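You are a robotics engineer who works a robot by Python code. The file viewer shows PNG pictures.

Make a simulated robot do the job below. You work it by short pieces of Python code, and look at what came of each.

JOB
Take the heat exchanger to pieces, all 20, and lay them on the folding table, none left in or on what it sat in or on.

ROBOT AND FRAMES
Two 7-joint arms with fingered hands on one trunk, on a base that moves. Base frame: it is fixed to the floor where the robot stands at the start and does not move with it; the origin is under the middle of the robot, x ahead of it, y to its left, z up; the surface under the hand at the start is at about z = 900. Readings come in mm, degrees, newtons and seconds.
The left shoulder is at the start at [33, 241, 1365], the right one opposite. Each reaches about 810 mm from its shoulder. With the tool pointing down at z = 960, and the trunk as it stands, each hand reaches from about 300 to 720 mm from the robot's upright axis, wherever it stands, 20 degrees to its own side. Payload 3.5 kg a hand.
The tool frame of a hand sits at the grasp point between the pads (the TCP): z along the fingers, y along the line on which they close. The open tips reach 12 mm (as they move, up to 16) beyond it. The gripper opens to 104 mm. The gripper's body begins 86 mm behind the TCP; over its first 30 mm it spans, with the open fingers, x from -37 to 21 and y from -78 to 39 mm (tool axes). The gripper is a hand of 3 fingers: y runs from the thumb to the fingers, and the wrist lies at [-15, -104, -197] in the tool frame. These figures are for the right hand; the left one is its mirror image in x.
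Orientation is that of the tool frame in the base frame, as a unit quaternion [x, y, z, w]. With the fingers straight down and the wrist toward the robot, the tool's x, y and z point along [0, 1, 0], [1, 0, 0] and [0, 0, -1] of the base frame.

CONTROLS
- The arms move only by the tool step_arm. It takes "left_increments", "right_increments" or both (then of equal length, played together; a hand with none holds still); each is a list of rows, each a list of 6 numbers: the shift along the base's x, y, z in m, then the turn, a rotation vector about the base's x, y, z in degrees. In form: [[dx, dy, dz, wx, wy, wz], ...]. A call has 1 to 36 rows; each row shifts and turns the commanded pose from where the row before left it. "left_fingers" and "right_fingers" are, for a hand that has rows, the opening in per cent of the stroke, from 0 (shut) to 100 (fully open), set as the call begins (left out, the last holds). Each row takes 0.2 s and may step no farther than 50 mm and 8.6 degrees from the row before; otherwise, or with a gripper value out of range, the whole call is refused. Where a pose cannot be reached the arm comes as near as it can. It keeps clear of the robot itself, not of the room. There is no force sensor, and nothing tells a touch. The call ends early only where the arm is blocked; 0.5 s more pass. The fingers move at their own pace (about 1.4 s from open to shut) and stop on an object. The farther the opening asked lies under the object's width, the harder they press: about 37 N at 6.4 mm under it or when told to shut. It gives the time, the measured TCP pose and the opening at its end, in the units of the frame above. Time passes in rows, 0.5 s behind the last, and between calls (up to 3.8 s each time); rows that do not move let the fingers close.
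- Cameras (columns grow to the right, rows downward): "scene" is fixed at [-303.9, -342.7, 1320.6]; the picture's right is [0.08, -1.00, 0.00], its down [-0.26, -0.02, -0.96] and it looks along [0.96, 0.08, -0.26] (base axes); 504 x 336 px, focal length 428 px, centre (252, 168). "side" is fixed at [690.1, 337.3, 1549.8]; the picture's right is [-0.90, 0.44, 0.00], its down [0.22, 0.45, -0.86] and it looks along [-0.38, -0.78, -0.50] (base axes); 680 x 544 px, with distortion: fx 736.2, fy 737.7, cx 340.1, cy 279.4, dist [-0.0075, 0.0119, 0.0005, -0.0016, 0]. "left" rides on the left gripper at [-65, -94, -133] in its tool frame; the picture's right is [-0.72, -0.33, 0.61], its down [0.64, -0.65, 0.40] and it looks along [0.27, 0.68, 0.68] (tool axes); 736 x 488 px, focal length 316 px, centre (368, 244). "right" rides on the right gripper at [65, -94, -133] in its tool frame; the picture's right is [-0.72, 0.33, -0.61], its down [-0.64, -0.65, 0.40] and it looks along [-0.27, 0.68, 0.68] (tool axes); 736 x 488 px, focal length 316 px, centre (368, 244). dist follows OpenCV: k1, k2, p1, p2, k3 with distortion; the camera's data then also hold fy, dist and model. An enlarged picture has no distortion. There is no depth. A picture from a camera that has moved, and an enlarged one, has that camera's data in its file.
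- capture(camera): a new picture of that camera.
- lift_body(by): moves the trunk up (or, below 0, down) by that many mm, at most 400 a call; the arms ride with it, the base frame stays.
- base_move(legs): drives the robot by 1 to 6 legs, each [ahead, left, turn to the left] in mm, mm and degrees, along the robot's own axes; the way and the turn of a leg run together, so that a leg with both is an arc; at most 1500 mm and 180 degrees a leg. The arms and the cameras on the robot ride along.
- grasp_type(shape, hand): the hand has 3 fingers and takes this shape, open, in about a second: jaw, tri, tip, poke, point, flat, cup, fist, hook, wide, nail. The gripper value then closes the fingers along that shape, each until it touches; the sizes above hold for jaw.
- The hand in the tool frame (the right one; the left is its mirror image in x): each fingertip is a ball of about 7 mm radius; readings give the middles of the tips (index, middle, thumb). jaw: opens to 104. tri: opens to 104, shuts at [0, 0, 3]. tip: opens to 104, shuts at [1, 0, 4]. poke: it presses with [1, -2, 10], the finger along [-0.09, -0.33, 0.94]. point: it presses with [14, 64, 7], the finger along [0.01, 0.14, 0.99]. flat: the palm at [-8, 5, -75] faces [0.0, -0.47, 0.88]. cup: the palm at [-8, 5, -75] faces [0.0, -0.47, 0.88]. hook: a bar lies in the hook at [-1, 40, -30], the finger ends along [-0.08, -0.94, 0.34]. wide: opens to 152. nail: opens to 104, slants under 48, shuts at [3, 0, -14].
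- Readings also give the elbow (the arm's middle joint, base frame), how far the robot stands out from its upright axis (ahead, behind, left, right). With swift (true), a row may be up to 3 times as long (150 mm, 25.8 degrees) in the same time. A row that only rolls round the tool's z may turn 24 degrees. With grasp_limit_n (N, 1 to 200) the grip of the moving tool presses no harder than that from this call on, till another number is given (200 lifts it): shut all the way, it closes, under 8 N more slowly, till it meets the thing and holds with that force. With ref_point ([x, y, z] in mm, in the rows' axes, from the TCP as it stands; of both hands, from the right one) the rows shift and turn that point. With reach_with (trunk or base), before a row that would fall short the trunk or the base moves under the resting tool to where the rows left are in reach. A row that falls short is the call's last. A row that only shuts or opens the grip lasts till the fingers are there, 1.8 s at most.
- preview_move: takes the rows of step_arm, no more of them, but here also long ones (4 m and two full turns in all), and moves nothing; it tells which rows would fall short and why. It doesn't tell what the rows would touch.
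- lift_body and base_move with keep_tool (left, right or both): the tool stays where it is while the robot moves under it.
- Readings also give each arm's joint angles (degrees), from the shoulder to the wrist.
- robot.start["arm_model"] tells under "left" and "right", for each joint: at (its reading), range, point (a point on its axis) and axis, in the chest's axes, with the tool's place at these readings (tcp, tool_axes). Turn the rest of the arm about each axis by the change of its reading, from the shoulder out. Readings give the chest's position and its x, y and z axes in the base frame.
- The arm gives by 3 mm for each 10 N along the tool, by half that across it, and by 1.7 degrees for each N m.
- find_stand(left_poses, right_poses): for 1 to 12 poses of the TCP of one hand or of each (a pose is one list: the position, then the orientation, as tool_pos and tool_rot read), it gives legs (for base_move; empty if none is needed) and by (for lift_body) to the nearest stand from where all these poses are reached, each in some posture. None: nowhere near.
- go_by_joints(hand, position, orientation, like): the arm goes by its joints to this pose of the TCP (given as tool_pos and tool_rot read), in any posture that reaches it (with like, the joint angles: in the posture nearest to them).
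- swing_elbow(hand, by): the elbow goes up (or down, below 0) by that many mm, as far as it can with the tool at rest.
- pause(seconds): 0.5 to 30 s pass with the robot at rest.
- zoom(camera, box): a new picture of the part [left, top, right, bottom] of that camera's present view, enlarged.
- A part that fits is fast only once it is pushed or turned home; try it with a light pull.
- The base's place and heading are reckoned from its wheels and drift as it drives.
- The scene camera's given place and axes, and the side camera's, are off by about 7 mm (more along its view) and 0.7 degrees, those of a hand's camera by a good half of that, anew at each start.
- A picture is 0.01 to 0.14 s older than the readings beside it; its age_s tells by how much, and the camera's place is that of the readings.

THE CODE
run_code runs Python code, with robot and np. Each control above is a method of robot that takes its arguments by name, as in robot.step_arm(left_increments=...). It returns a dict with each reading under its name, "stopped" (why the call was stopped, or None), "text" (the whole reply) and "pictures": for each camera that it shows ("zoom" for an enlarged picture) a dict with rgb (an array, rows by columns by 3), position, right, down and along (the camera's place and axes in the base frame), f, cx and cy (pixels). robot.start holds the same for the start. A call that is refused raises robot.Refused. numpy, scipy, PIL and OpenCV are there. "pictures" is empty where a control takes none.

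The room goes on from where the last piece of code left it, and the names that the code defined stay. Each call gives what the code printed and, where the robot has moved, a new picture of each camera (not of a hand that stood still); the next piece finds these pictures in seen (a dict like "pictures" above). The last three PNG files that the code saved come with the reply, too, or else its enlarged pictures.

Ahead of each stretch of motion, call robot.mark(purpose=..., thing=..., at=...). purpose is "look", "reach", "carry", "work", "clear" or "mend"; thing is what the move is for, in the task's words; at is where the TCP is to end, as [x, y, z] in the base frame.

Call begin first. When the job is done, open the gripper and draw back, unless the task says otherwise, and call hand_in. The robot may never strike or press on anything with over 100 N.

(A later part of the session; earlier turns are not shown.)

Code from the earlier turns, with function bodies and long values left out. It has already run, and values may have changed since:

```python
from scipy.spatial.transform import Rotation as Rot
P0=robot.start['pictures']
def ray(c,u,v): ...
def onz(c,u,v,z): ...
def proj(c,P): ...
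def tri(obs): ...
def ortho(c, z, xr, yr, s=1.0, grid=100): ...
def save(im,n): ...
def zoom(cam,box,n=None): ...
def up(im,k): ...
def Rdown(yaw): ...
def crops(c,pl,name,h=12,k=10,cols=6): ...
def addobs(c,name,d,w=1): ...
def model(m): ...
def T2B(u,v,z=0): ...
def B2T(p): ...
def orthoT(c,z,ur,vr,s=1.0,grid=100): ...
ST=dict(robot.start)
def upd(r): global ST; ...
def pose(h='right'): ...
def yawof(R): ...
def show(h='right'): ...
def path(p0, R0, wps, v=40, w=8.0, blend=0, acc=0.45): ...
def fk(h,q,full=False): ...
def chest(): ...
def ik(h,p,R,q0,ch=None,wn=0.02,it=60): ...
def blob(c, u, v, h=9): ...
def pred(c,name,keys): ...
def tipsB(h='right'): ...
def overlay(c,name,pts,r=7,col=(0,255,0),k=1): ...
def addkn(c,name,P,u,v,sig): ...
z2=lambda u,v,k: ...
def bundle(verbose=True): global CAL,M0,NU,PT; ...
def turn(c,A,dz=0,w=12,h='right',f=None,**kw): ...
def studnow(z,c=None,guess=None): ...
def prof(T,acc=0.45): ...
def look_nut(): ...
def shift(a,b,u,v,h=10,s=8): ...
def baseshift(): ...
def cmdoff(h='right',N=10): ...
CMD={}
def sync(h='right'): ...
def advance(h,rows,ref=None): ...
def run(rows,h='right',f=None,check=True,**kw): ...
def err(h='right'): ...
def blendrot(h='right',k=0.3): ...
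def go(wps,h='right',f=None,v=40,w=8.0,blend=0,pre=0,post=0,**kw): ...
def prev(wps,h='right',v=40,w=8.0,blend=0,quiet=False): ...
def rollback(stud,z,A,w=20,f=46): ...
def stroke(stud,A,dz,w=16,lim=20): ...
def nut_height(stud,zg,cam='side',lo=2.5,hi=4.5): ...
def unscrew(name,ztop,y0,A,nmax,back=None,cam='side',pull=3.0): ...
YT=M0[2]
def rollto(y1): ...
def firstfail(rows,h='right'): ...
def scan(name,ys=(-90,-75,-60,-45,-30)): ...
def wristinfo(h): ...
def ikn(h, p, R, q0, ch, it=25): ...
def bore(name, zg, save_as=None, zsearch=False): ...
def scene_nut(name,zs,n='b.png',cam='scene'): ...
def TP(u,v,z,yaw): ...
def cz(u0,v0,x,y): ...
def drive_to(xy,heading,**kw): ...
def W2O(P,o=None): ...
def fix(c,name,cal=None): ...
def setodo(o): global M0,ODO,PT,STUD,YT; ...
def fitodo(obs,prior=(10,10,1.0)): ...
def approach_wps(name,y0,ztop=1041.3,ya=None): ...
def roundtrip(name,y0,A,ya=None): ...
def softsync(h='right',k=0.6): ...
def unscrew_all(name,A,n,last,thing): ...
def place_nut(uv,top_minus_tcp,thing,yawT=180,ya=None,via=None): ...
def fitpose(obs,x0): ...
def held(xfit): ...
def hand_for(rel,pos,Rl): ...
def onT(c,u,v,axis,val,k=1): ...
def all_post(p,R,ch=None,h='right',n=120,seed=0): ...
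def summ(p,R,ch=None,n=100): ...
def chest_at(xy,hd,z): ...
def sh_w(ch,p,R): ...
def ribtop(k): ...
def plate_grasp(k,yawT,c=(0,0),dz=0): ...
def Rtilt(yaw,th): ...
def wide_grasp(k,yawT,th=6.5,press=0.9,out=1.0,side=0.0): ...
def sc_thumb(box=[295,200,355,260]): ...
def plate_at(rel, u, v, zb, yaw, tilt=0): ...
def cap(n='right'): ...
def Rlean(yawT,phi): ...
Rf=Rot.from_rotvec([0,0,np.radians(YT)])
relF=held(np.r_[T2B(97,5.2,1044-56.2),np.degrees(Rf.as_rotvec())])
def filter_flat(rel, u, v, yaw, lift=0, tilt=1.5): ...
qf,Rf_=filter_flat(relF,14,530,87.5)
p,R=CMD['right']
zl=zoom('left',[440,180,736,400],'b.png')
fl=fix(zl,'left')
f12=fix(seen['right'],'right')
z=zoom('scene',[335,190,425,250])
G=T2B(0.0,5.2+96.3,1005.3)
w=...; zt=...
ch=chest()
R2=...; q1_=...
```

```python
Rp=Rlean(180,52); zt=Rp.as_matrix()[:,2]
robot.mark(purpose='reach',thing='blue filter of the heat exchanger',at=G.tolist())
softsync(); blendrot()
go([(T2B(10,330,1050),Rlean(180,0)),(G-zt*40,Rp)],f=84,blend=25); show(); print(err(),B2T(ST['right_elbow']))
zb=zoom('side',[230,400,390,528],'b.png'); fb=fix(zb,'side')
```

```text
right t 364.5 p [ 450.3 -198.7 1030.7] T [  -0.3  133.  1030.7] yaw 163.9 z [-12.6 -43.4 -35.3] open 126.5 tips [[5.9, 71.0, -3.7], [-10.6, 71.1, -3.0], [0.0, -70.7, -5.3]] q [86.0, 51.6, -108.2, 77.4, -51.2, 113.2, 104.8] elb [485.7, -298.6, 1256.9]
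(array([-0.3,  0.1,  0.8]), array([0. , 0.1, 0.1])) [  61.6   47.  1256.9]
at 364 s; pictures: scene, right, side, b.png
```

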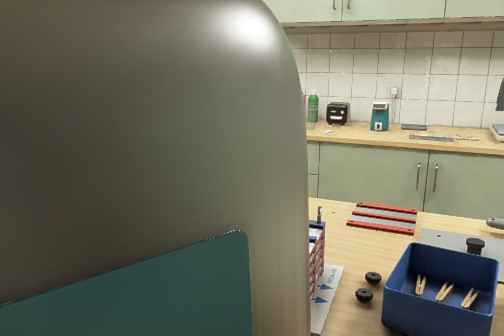

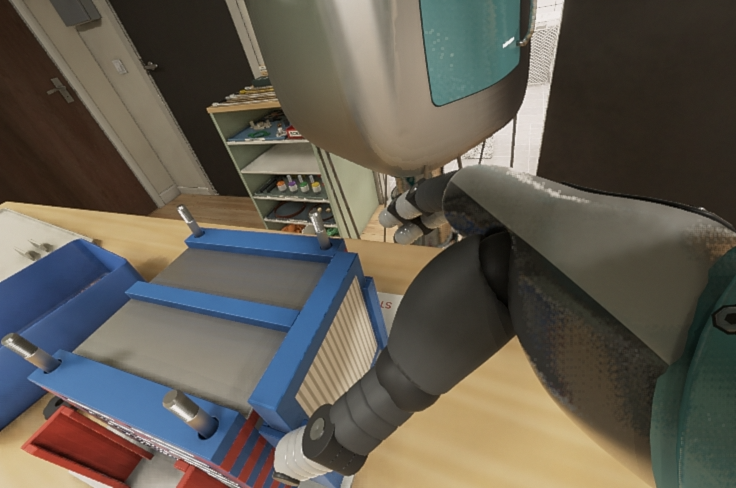

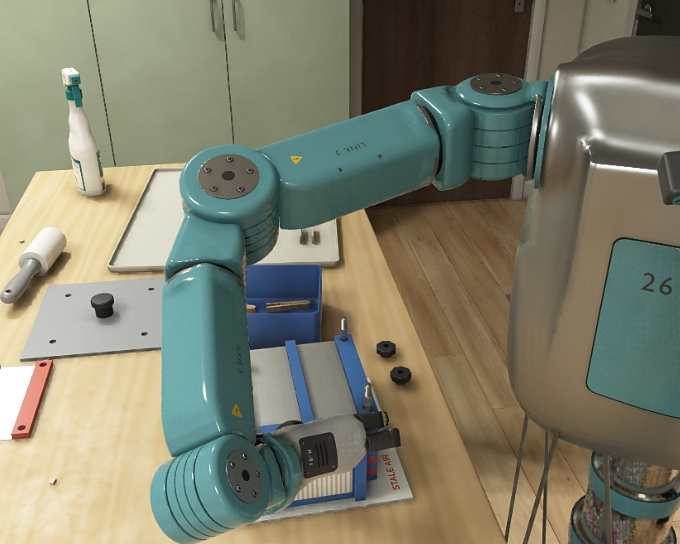

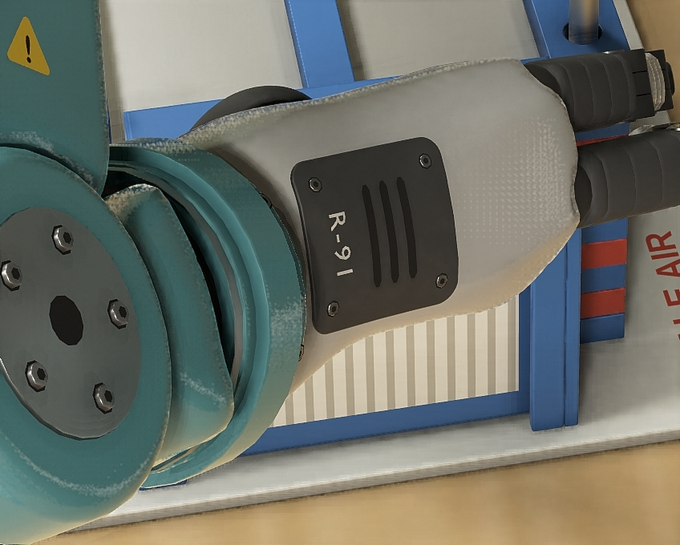

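```python
f13=fix(seen['right'],'right'); print([B2T(onz(f13,*uv,1017)).round(1).tolist() for uv in [(249,401),(276,405),(339,251),(358,255)]])
G=T2B(0.0,101.2,1005.0)
go([(G,Rp)],v=14,f=82); show()
run([[0]*6]*3,f=66,grasp_limit_n=24); show(); print(err()); print([B2T(t).round(1).tolist() for t in tipsB()])
a=cap()['rgb'][180:488,200:480]
robot.mark(purpose='carry',thing='blue filter of the heat exchanger',at=T2B(-123,482,912).tolist())
go([(G+[0,0,30],None)],v=10); show(); print(err()); print([B2T(t).round(1).tolist() for t in tipsB()])
b=cap()['rgb'][180:488,200:480]; save(up(np.hstack([a,b]),2),'a.png')
```

```text
[[55.1, 94.8, 1017.0], [53.1, 109.7, 1017.0], [-56.2, 95.5, 1017.0], [-54.0, 111.6, 1017.0]]
right t 365.9 p [ 442.4 -228.1 1006.6] T [   0.3  102.6 1006.6] yaw 164.1 z [-12.5 -43.4 -35.3] open 124.5 tips [[6.4, 68.9, -2.9], [-11.8, 70.0, -2.0], [-0.2, -69.5, -3.9]] q [86.4, 55.1, -114.0, 81.5, -52.5, 108.3, 101.6] elb [488.4, -315.3, 1256.7]
right t 367.2 p [ 443.  -228.5 1005.9] T [   1.   102.4 1005.9] yaw 164.1 z [-12.6 -43.3 -35.3] open 110.1 tips [[6.8, 60.2, 0.4], [-11.3, 60.6, 3.2], [0.3, -61.6, 0.1]] q [86.4, 55.0, -113.9, 81.3, -52.4, 108.5, 101.5] elb [488.4, -315.3, 1256.7]
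(array([1.3, 0.9, 0.9]), array([0.1, 0.5, 0.3]))
[[-59.1, 97.6, 1011.5], [-59.7, 106.5, 995.5], [62.6, 102.5, 1005.5]]
right t 368.7 p [ 440.5 -229.6 1035.9] T [  -1.1  100.6 1035.9] yaw 164.1 z [-12.4 -43.4 -35.3] open 108.8 tips [[6.0, 63.5, 0.9], [-12.0, 60.9, 2.7], [-1.1, -60.9, 0.1]] q [89.8, 57.5, -112.9, 85.3, -51.1, 110.9, 105.0] elb [486.0, -327.8, 1270.8]
(array([-1.2, -0.2,  0.9]), array([0.1, 0.1, 0.3]))
[[-64.5, 95.9, 1040.2], [-62.0, 105.6, 1024.9], [59.8, 101.6, 1034.8]]
at 369 s; pictures: scene, right, side, a.png
```

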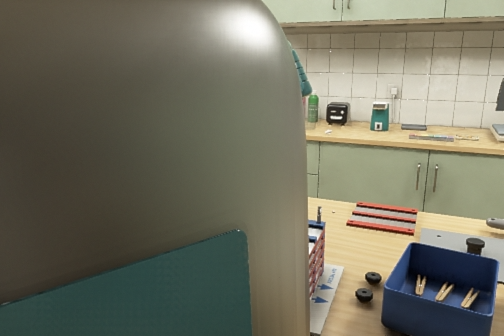

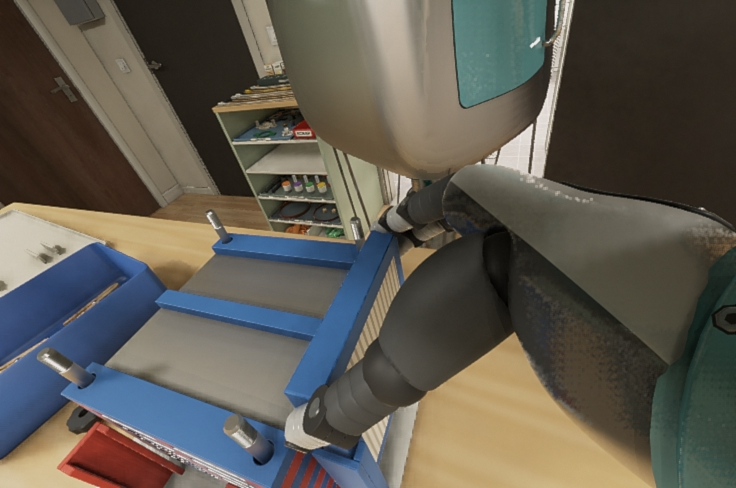

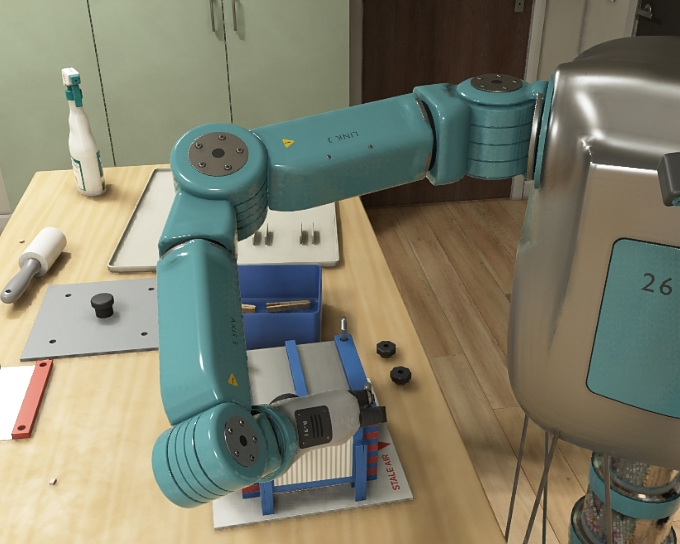

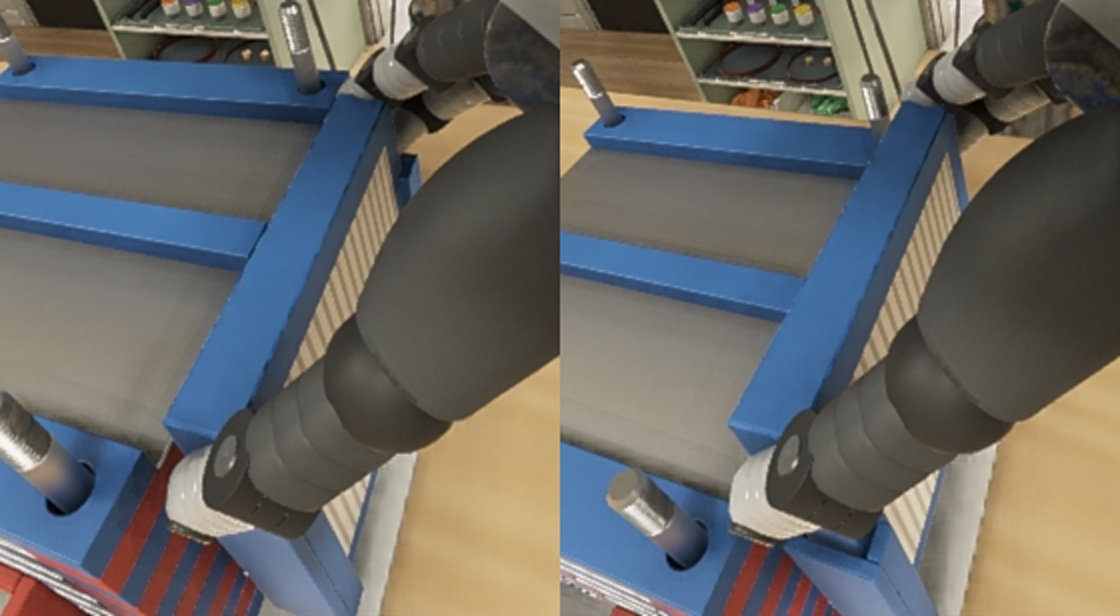

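```python
Rf=Rot.from_rotvec([0,0,np.radians(YT+90)]); relF=held(np.r_[T2B(-1.0,101.3,1045-56.2),np.degrees(Rf.as_rotvec())])
qf,Rf_=filter_flat(relF,-123,528,87.5); print(B2T(qf),[B2T(qf+Rf_.apply(t)).round(1).tolist() for t in ST['right_fingertips']])
p,R=CMD['right']
w=[(p+[0,0,66],None,14),(p+[0,0,74],None),(T2B(-30,240,1095),Rlean(180,12)),(qf+[0,0,70],Rf_)]
if prev(w+[(qf,None)],v=34,w=7,blend=14):
    go(w,v=34,w=7,blend=14); show(); print(err(),B2T(ST['right_elbow']))
```

```text
[-125.1  480.9  910.8] [[-188.7, 479.3, 906.2], [-185.5, 494.7, 915.5], [-64.2, 479.4, 911.7]]
23 every row is in reach
right t 373.3 p [426.9 171.4 981.1] T [-126.   481.9  981.1] yaw 161.7 z [ 10.7  32.  -46.3] open 96.9 tips [[5.2, 57.4, 3.2], [-11.3, 57.6, 3.3], [-0.8, -58.7, 2.4]] q [79.9, 38.0, -95.6, 84.4, -59.4, 36.5, 73.8] elb [477.9, -229.1, 1224.5]
(array([-0.6,  1.2,  0.3]), array([-0.3,  0.3,  0.2])) [  34.7  111.6 1224.5]
at 373 s; pictures: scene, right, side
```

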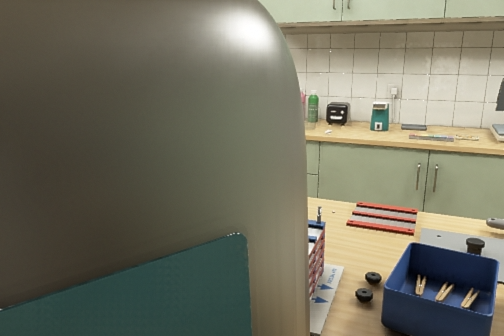

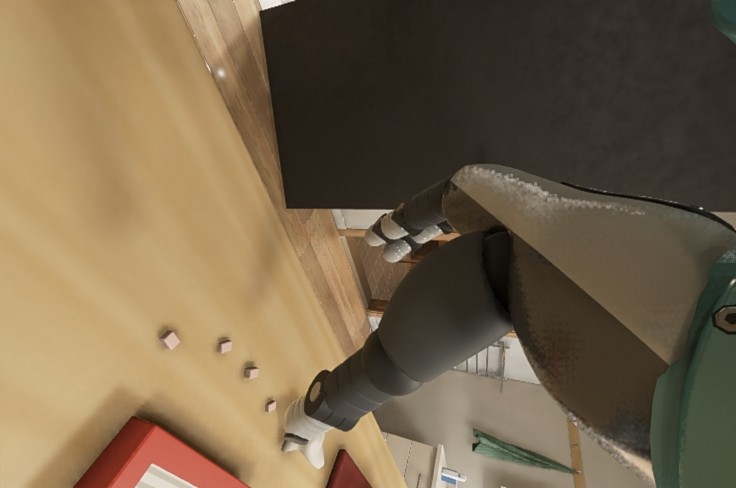

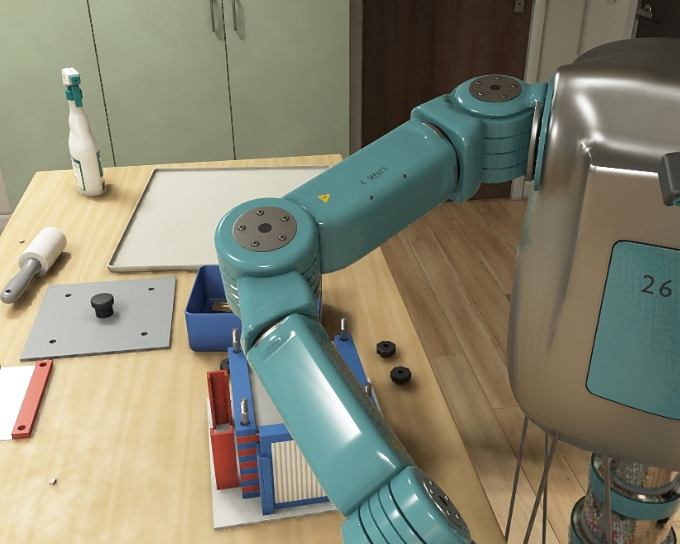

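```python
G=T2B(0.0,102.8,1005.0); Rp=Rlean(180,54); zt=Rp.as_matrix()[:,2]
robot.mark(purpose='mend',thing='blue filter: grip anew',at=G.tolist())
softsync(); blendrot()
w=[(T2B(-50,320,1050),Rlean(180,5)),(G-zt*22,Rp)]
if prev(w+[(G,None),(G+[0,0,100],None)],blend=20):
    go(w,f=84,blend=20); show(); print(err(),B2T(ST['right_elbow']))
za=zoom('right',[220,200,440,488]); save(up(za['rgb'],2),'a.png'); cs=cap('side'); print(shift(P0['side']['rgb'],cs['rgb'],411,492))
```

```text
16 every row is in reach
right t 376.4 p [ 446.1 -210.4 1017. ] T [  -1.   120.6 1017. ] yaw 163.7 z [-12.9 -44.4 -33.9] open 128.4 tips [[5.5, 69.4, -4.5], [-11.0, 70.6, -3.8], [0.2, -70.7, -5.8]] q [91.2, 50.2, -120.6, 77.8, -47.5, 108.5, 101.5] elb [488.1, -290.2, 1270.6]
(array([-1. ,  0.3, -0.9]), array([ 0.2, -0.2, -0.1])) [  61.6   55.7 1270.6]
(1.25, 4.25, 0.96)
at 376 s; pictures: scene, right, side, a.png
```

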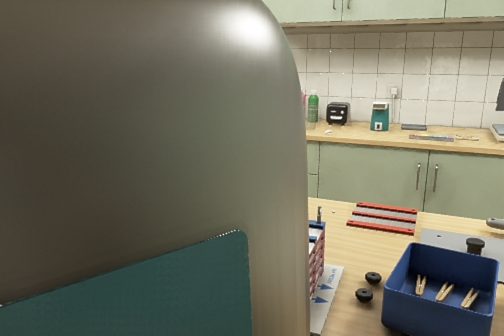

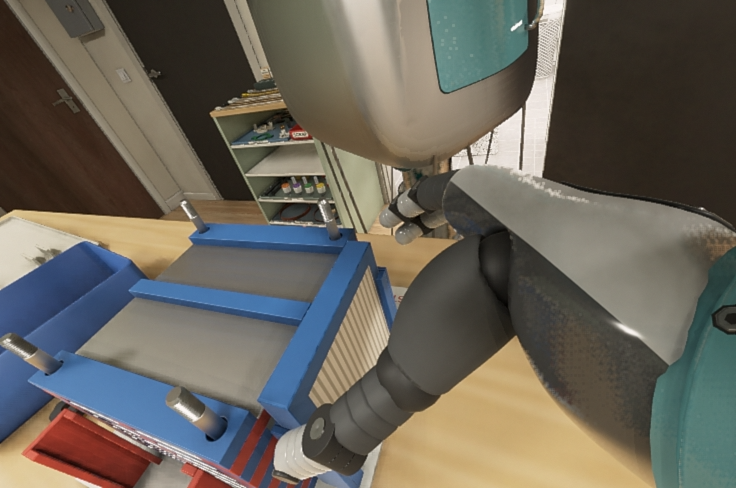

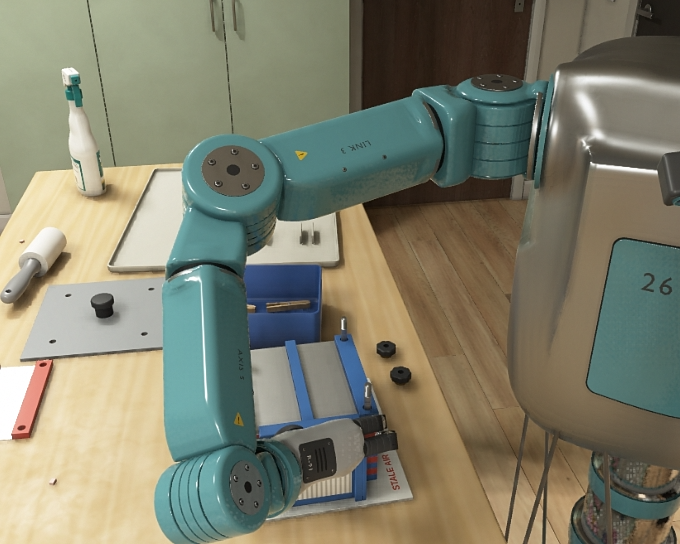

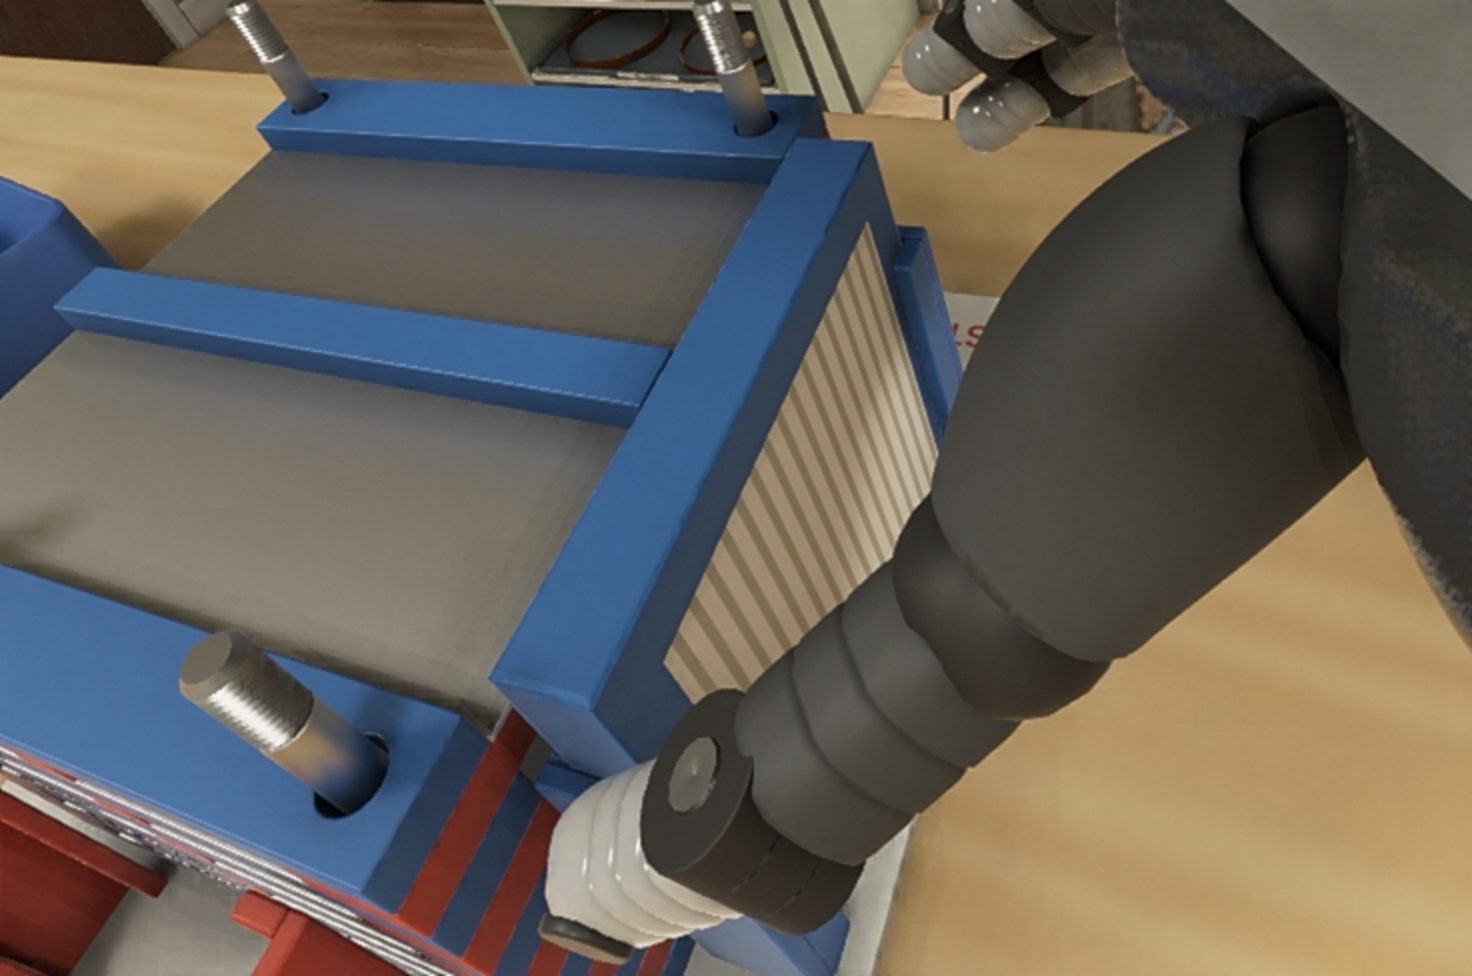

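```python
fa=fix(za,'right'); cs_=np.array([onT(fa,*uv,2,1017,2) for uv in [(493,679),(595,708),(795,140),(870,143)]]); print(cs_,cs_.mean(0))
print('stud',onT(fa,207,662,2,1041.9,2))
cen=cs_.mean(0)
G=T2B(cen[0],cen[1]+0.3,1004.6)
go([(G,Rp)],v=12,f=82); print(err())
run([[0]*6]*3,f=66,grasp_limit_n=34); show(); print(err()); print([B2T(t).round(1).tolist() for t in tipsB()])
ims=[zoom('right',[250,200,450,460])['rgb'][:,150:560]]
go([(G+[0,0,35],None)],v=12); show(); print(err()); print([B2T(t).round(1).tolist() for t in tipsB()])
ims.append(zoom('right',[250,200,450,460])['rgb'][:,150:560]); save(up(np.hstack(ims),1.6),'a.png')
```

```text
[[  56.3   95.  1017. ]
 [  56.   111.2 1017. ]
 [ -53.3   94.5 1017. ]
 [ -53.5  110.8 1017. ]] [   1.4  102.9 1017. ]
stud [  70.    76.8 1041.9]
(array([-0.8,  0.6,  0.6]), array([ 0.3, -0.3, -0. ]))
right t 379.0 p [ 442.7 -226.1 1005. ] T [   0.1  104.6 1005. ] yaw 163.6 z [-12.9 -44.3 -34. ] open 112.3 tips [[6.3, 61.6, -0.4], [-11.2, 62.1, 2.5], [0.1, -61.5, 0.2]] q [90.0, 52.4, -121.2, 79.5, -49.1, 106.9, 100.2] elb [486.6, -302.1, 1261.6]
(array([-0.9,  1.8,  0.4]), array([ 0.3, -0.2, -0.2]))
[[-61.5, 101.4, 1010.2], [-62.0, 109.4, 994.4], [61.6, 104.2, 1005.0]]
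right t 380.5 p [ 444.6 -226.7 1039.6] T [   2.1  104.6 1039.6] yaw 164.1 z [-12.5 -44.5 -33.9] open 101.5 tips [[5.9, 63.8, 0.0], [-11.2, 62.1, 2.5], [-0.3, -58.6, 0.5]] q [94.4, 55.0, -120.1, 83.8, -48.2, 110.1, 103.9] elb [491.2, -320.1, 1278.1]
(array([1. , 1.2, 0. ]), array([ 0.2, -0.4,  0.3]))
[[-61.7, 100.7, 1044.0], [-60.0, 108.8, 1028.8], [60.7, 104.7, 1039.4]]
at 381 s; pictures: scene, right, side, a.png
```

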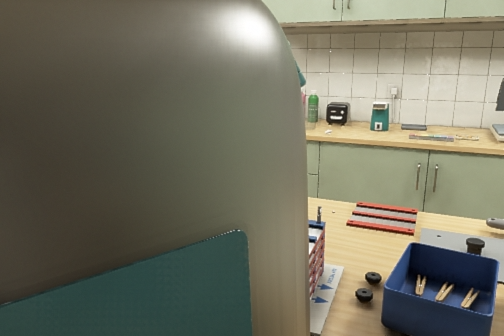

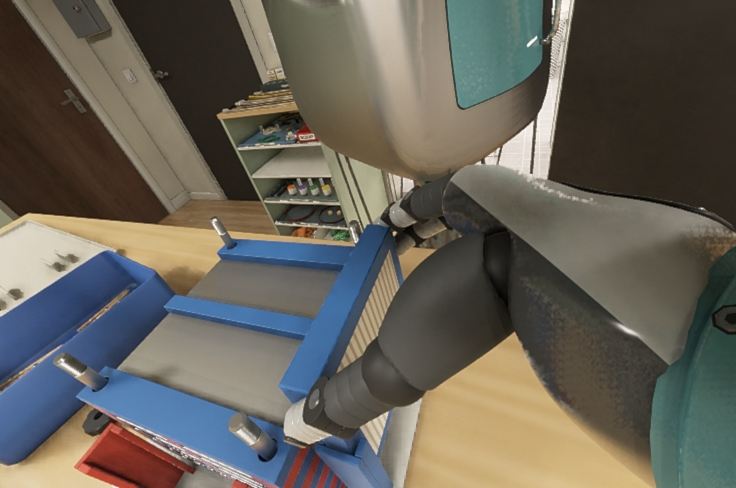

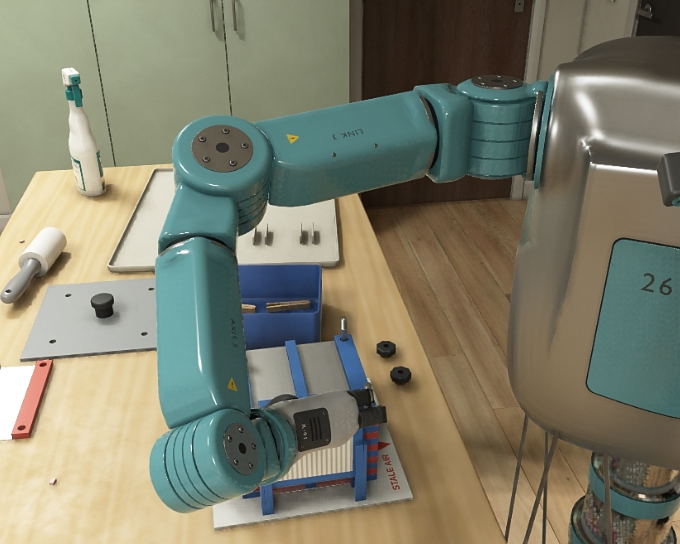

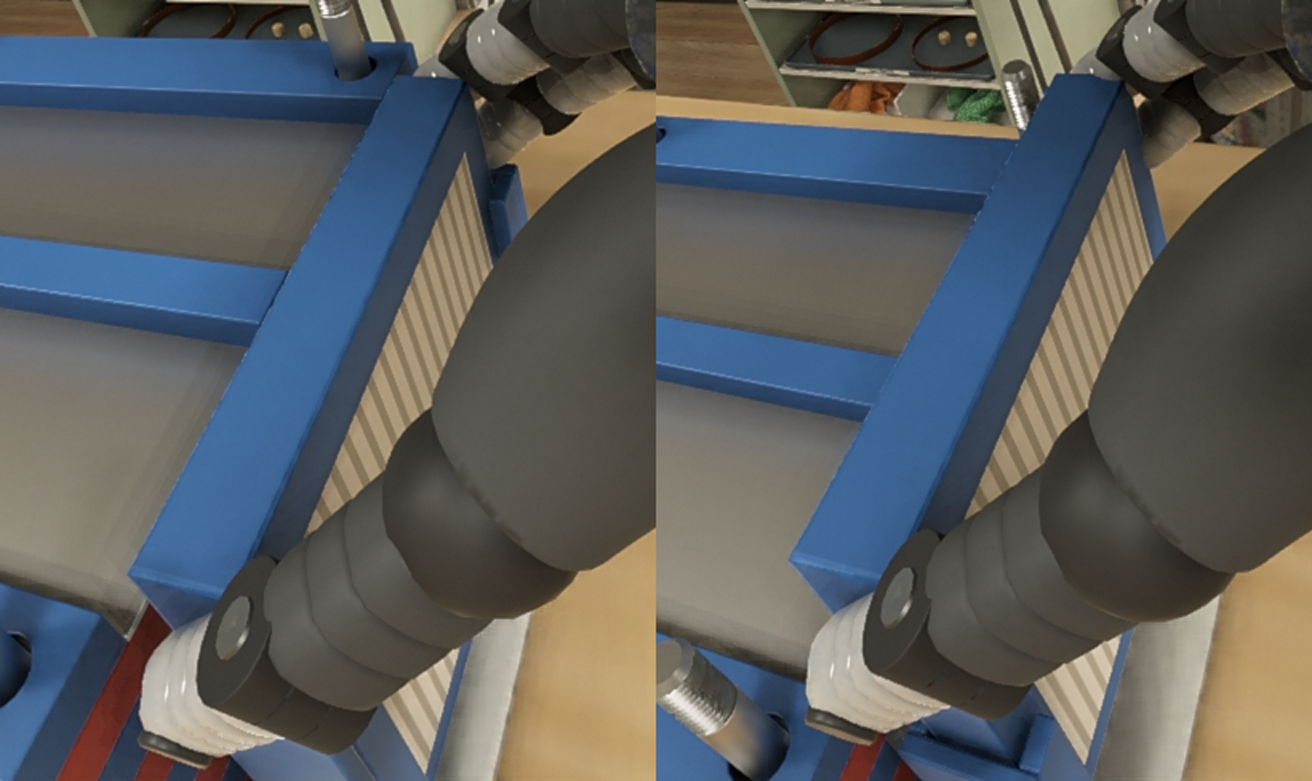

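```python
import inspect
show()
c=cap('right'); s=cap('side'); l=cap('left')
save(c['rgb'],'r.png'); save(s['rgb'],'s.png'); save(l['rgb'],'l.png')
print(CMD['right'][0], B2T(CMD['right'][0]), YT)
```

```text
right t 380.5 p [ 444.6 -226.7 1039.6] T [   2.1  104.6 1039.6] yaw 164.1 z [-12.5 -44.5 -33.9] open 101.5 tips [[5.9, 63.8, 0.0], [-11.2, 62.1, 2.5], [-0.3, -58.6, 0.5]] q [94.4, 55.0, -120.1, 83.8, -48.2, 110.1, 103.9] elb [491.2, -320.1, 1278.1]
[ 443.6 -227.9 1039.6] [   1.4  103.2 1039.6] -16.201594085493063
at 381 s; pictures: r.png, s.png, l.png
```

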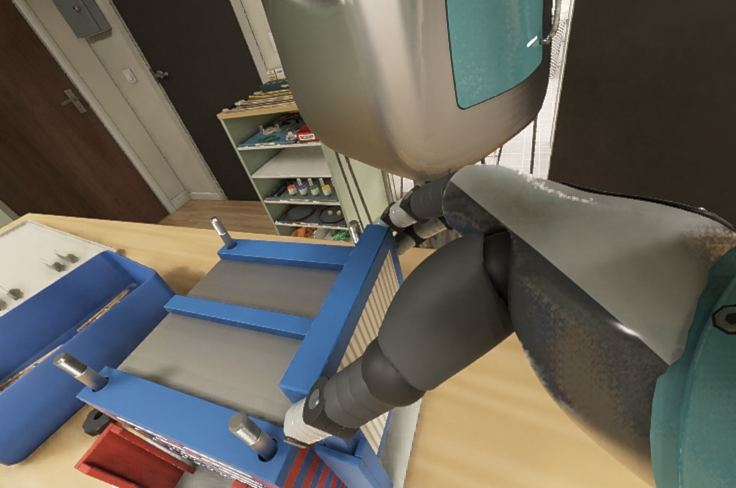

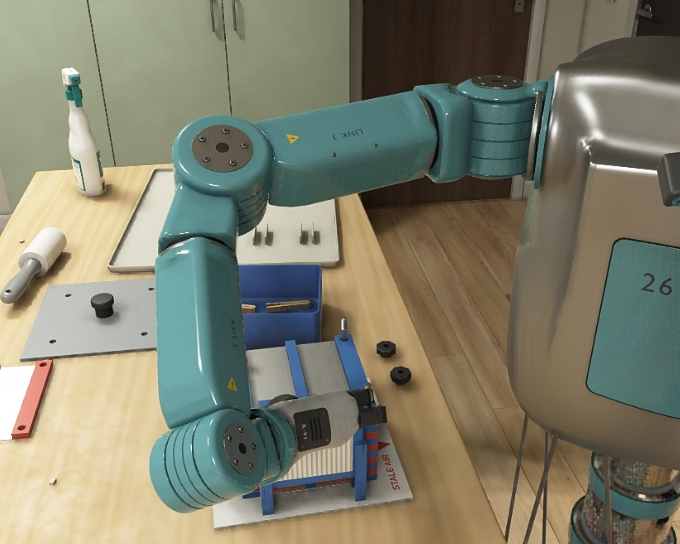

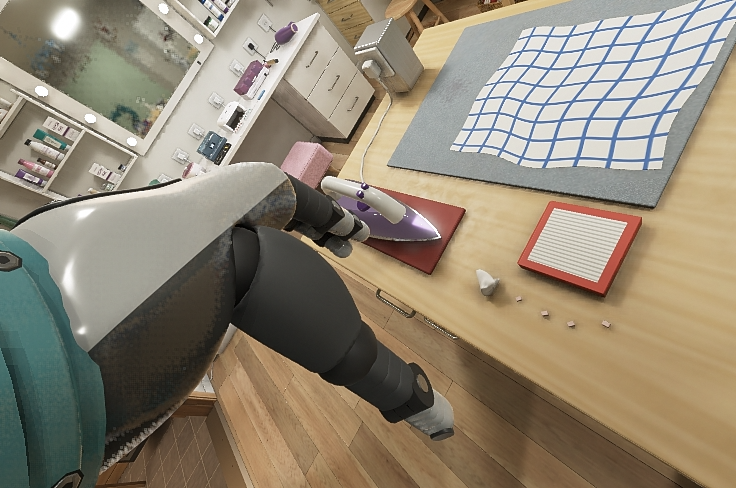

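```python
c_before=cap('right')
p=CMD['right'][0].copy()
robot.mark(purpose='carry',thing='blue filter',at=[float(x) for x in p+[0,0,60]])
go([(p+[0,0,60],None)],v=8)
show()
c=cap('right'); s=cap('side')
save(np.hstack([up(c_before['rgb'][200:488,240:480],2),up(c['rgb'][200:488,240:480],2)]),'cmp.png')
zoom('side',[180,330,440,540],'zs.png')
```

```text
right t 382.8 p [ 444.6 -227.6 1100.7] T [   2.3  103.7 1100.7] yaw 163.9 z [-12.7 -44.4 -33.9] open 108.6 tips [[5.7, 63.5, 1.0], [-10.5, 60.5, 3.0], [-0.1, -62.1, 1.2]] q [103.2, 58.2, -120.3, 88.7, -43.8, 115.4, 109.3] elb [485.9, -334.4, 1306.8]
at 383 s; pictures: scene, right, side, cmp.png, zs.png
```

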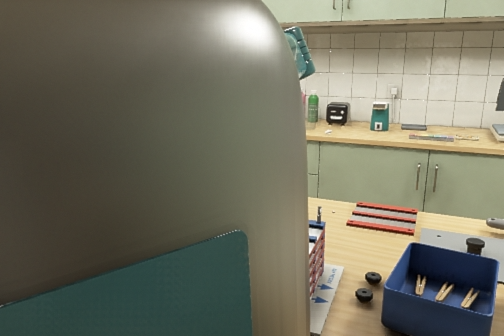

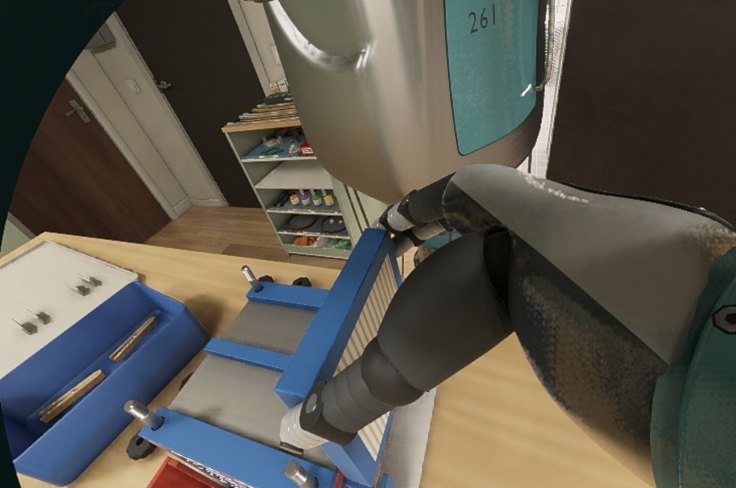

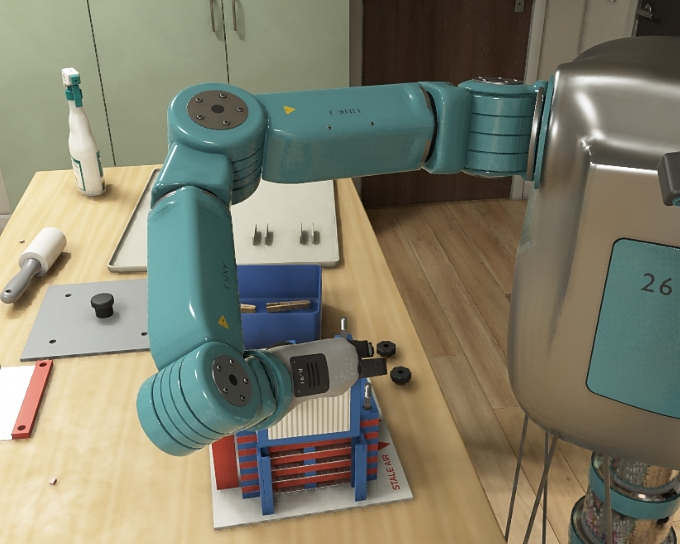

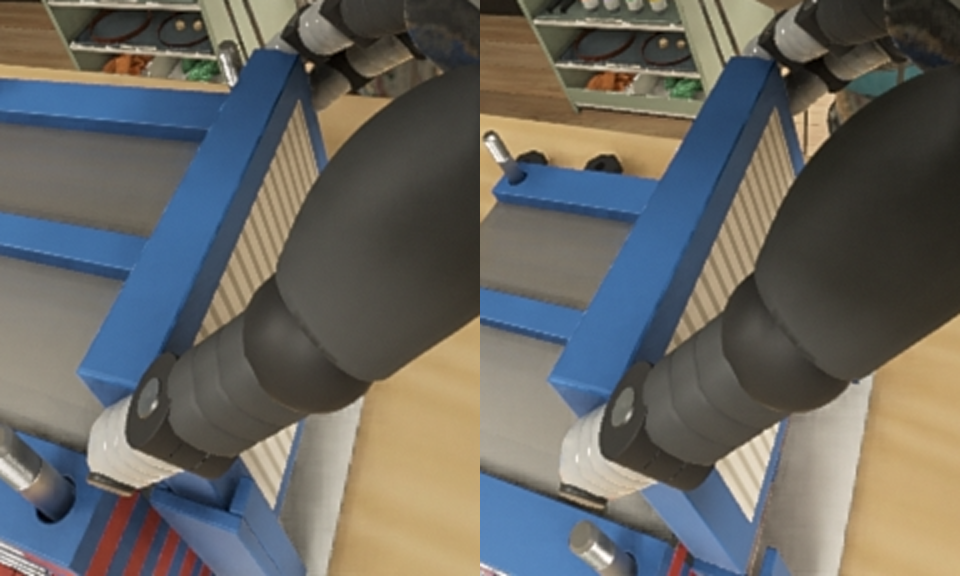

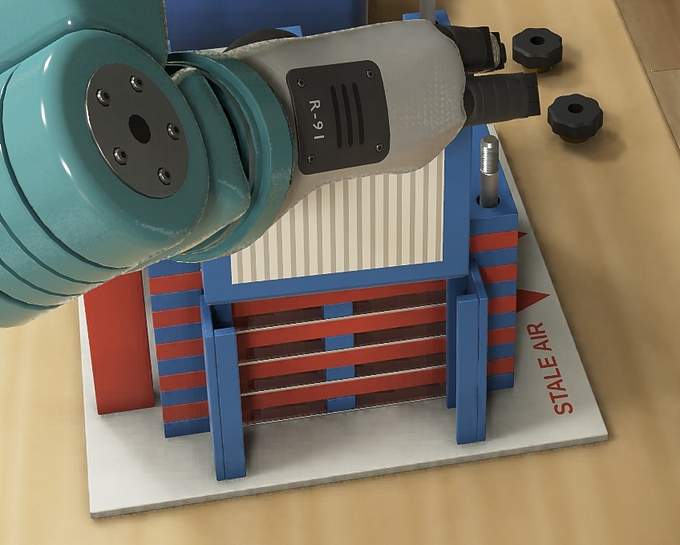

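```python
zs=zoom('side',[180,330,440,540]); zr=zoom('right',[250,210,450,488],'zr.png')
c=cap('right')
print(zr['rgb'].shape)
top=1017+95
x0=np.r_[T2B(1.4,102.9,top-56.2),0,0,YT+90]
Rl=Rot.from_rotvec(np.radians(x0[3:]))
P=[x0[:3]+Rl.apply([a*8.5,b*55.5,d*56.2]) for a in(-1,1) for b in(-1,1) for d in(-1,1)]
save(overlay(zr,'right',P,r=1,k=2),'o1.png'); save(overlay(zs,'side',P,r=1),'o2.png')
```

```text
(488, 736, 3)
at 383 s; pictures: zr.png, o1.png, o2.png
```

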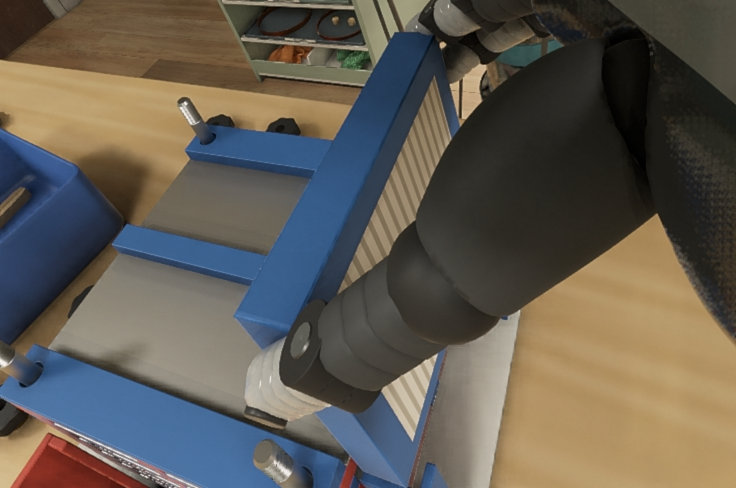

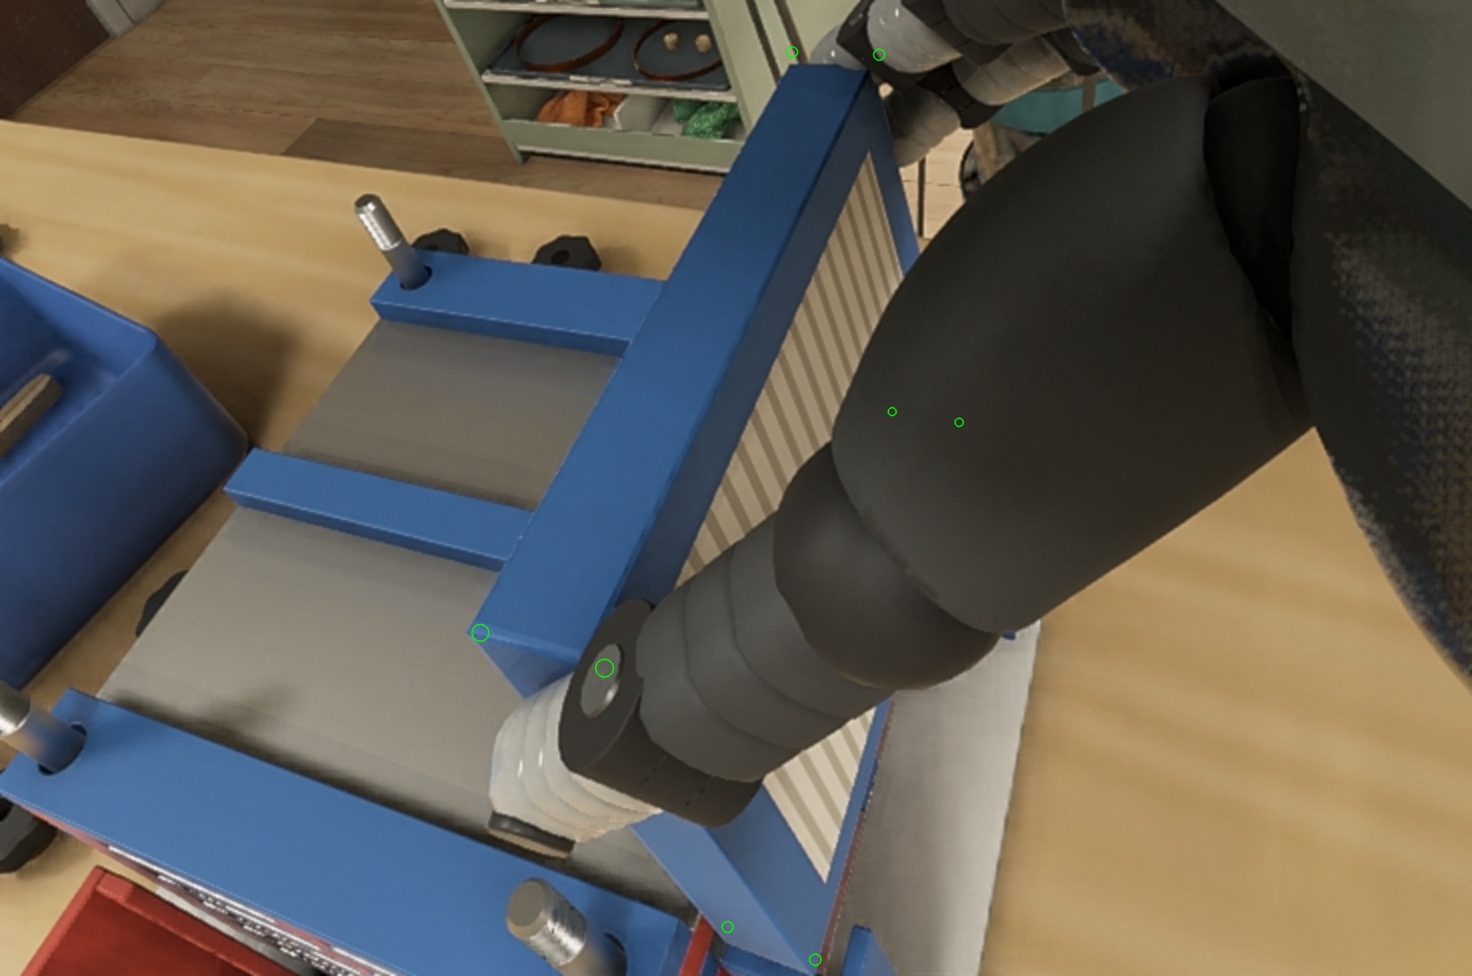

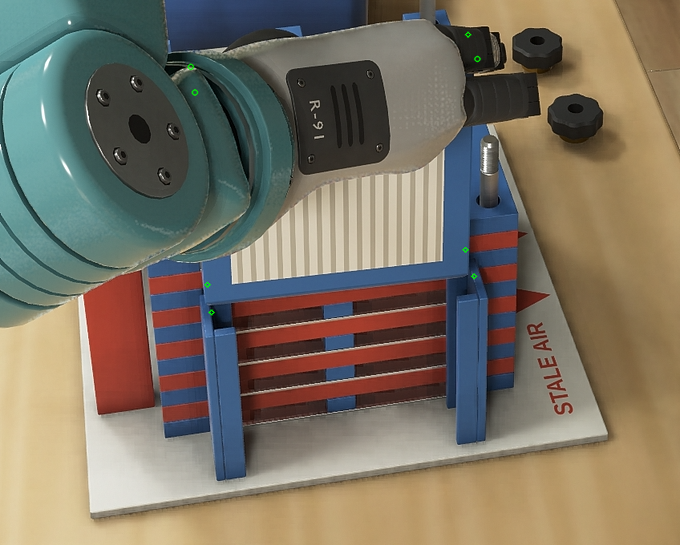

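```python
cr=fix(zr,'right'); cs=fix(zs,'side')
obs=[(cr,[-8.5,-55.5,56.2],234.5,316.5),(cr,[-8.5,55.5,56.2],395,33),(cr,[8.5,55.5,56.2],434,35),(cr,[8.5,-55.5,-56.2],408,487),(cs,[8.5,-55.5,-56.2],205,304),(cs,[8.5,55.5,-56.2],467,274)]
xf,e=fitpose(obs,x0); print(B2T(xf[:3]),xf[3:],x0[3:],e)
relF=held(xf); print(relF[0])
qf,Rf_=filter_flat(relF,-123,528,87.5); print(B2T(qf),Rf_.as_matrix().round(2))
print([B2T(qf+Rf_.apply(t)).round(1) for t in ST['right_fingertips']])
print('wrist',B2T(qf+Rf_.apply([-15,-104,-197])))
l=cap('left'); 
save(np.hstack([orthoT(fix(l,'left'),900.4,(-260,200),(380,760),1.6,50),orthoT(fix(l,'left'),917.4,(-260,200),(380,760),1.6,50)]),'ol.png')
```

```text
[   2.4  102.  1053.4] [-0.  -1.8 73.6] [ 0.   0.  73.8] 1.3719231418823683
[-37.1   0.2  29.4]
[-124.3  480.8  914.3] [[-0.2 -0.9  0.2]
 [-0.8  0.3  0.5]
 [-0.6 -0.  -0.8]]
[array([-187.8,  478.5,  910. ]), array([-184.4,  493. ,  917.3]), array([-62.2, 479.8, 913.6])]
wrist [ -23.8  381.6 1087.3]
at 383 s; pictures: ol.png
```

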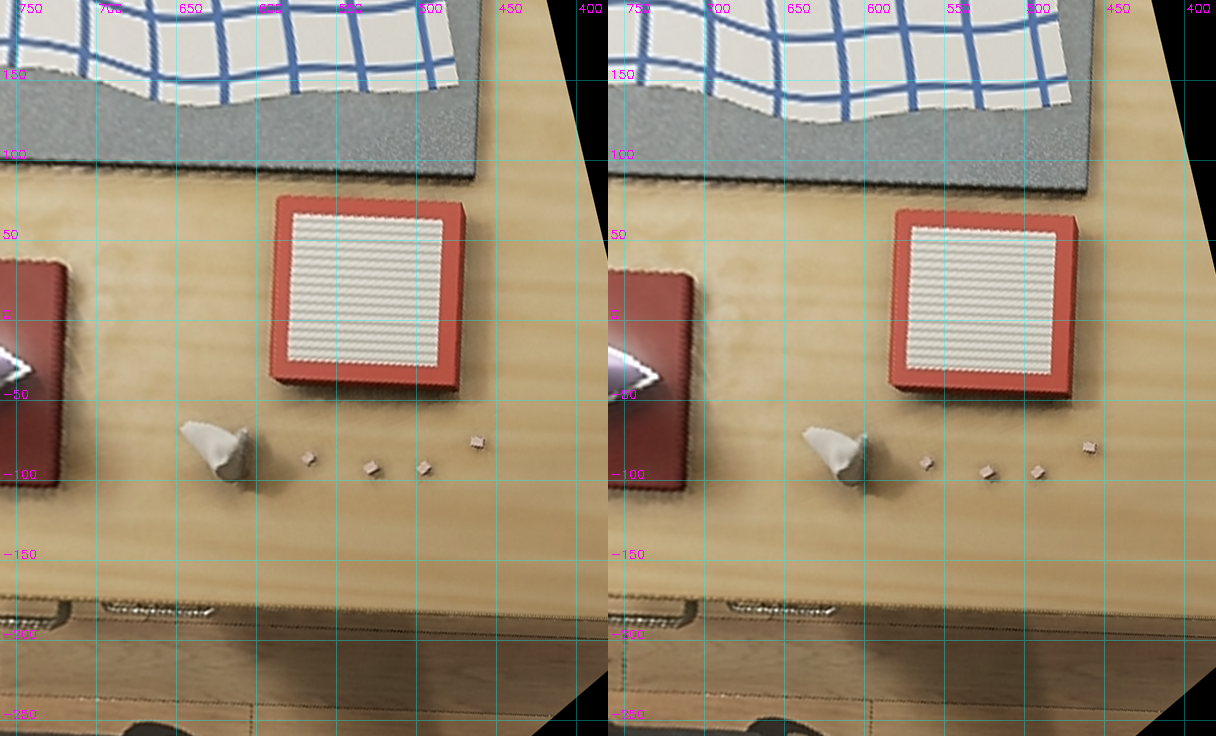

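```python
p=CMD['right'][0].copy()
wps=[(p+(T2B(0,18,0)-T2B(0,0,0))+[0,0,6],None,14),(T2B(-30,240,1095),Rlean(180,12)),(qf+[0,0,70],Rf_),(qf+[0,0,8],None,16)]
ok=prev(wps,v=30,w=5.5,blend=25) if 'blend' in inspect.signature(prev).parameters else None
print(ok)
if ok:
    robot.mark(purpose='carry',thing='blue filter',at=[float(x) for x in qf])
    go(wps,v=30,w=5.5,blend=25)
    show()
    zl=zoom('left',[400,180,700,400],'zl.png')
```

```text
24 every row is in reach
True
right t 388.1 p [428.8 170.4 921.9] T [-123.9  481.5  921.9] yaw 161.8 z [ 10.2  29.8 -47.9] open 97.7 tips [[5.9, 56.2, 3.2], [-11.0, 56.8, 4.1], [0.2, -57.4, 1.8]] q [74.6, 33.0, -97.4, 74.6, -54.7, 36.7, 65.4] elb [466.1, -211.9, 1202.6]
at 388 s; pictures: scene, right, side, zl.png
```

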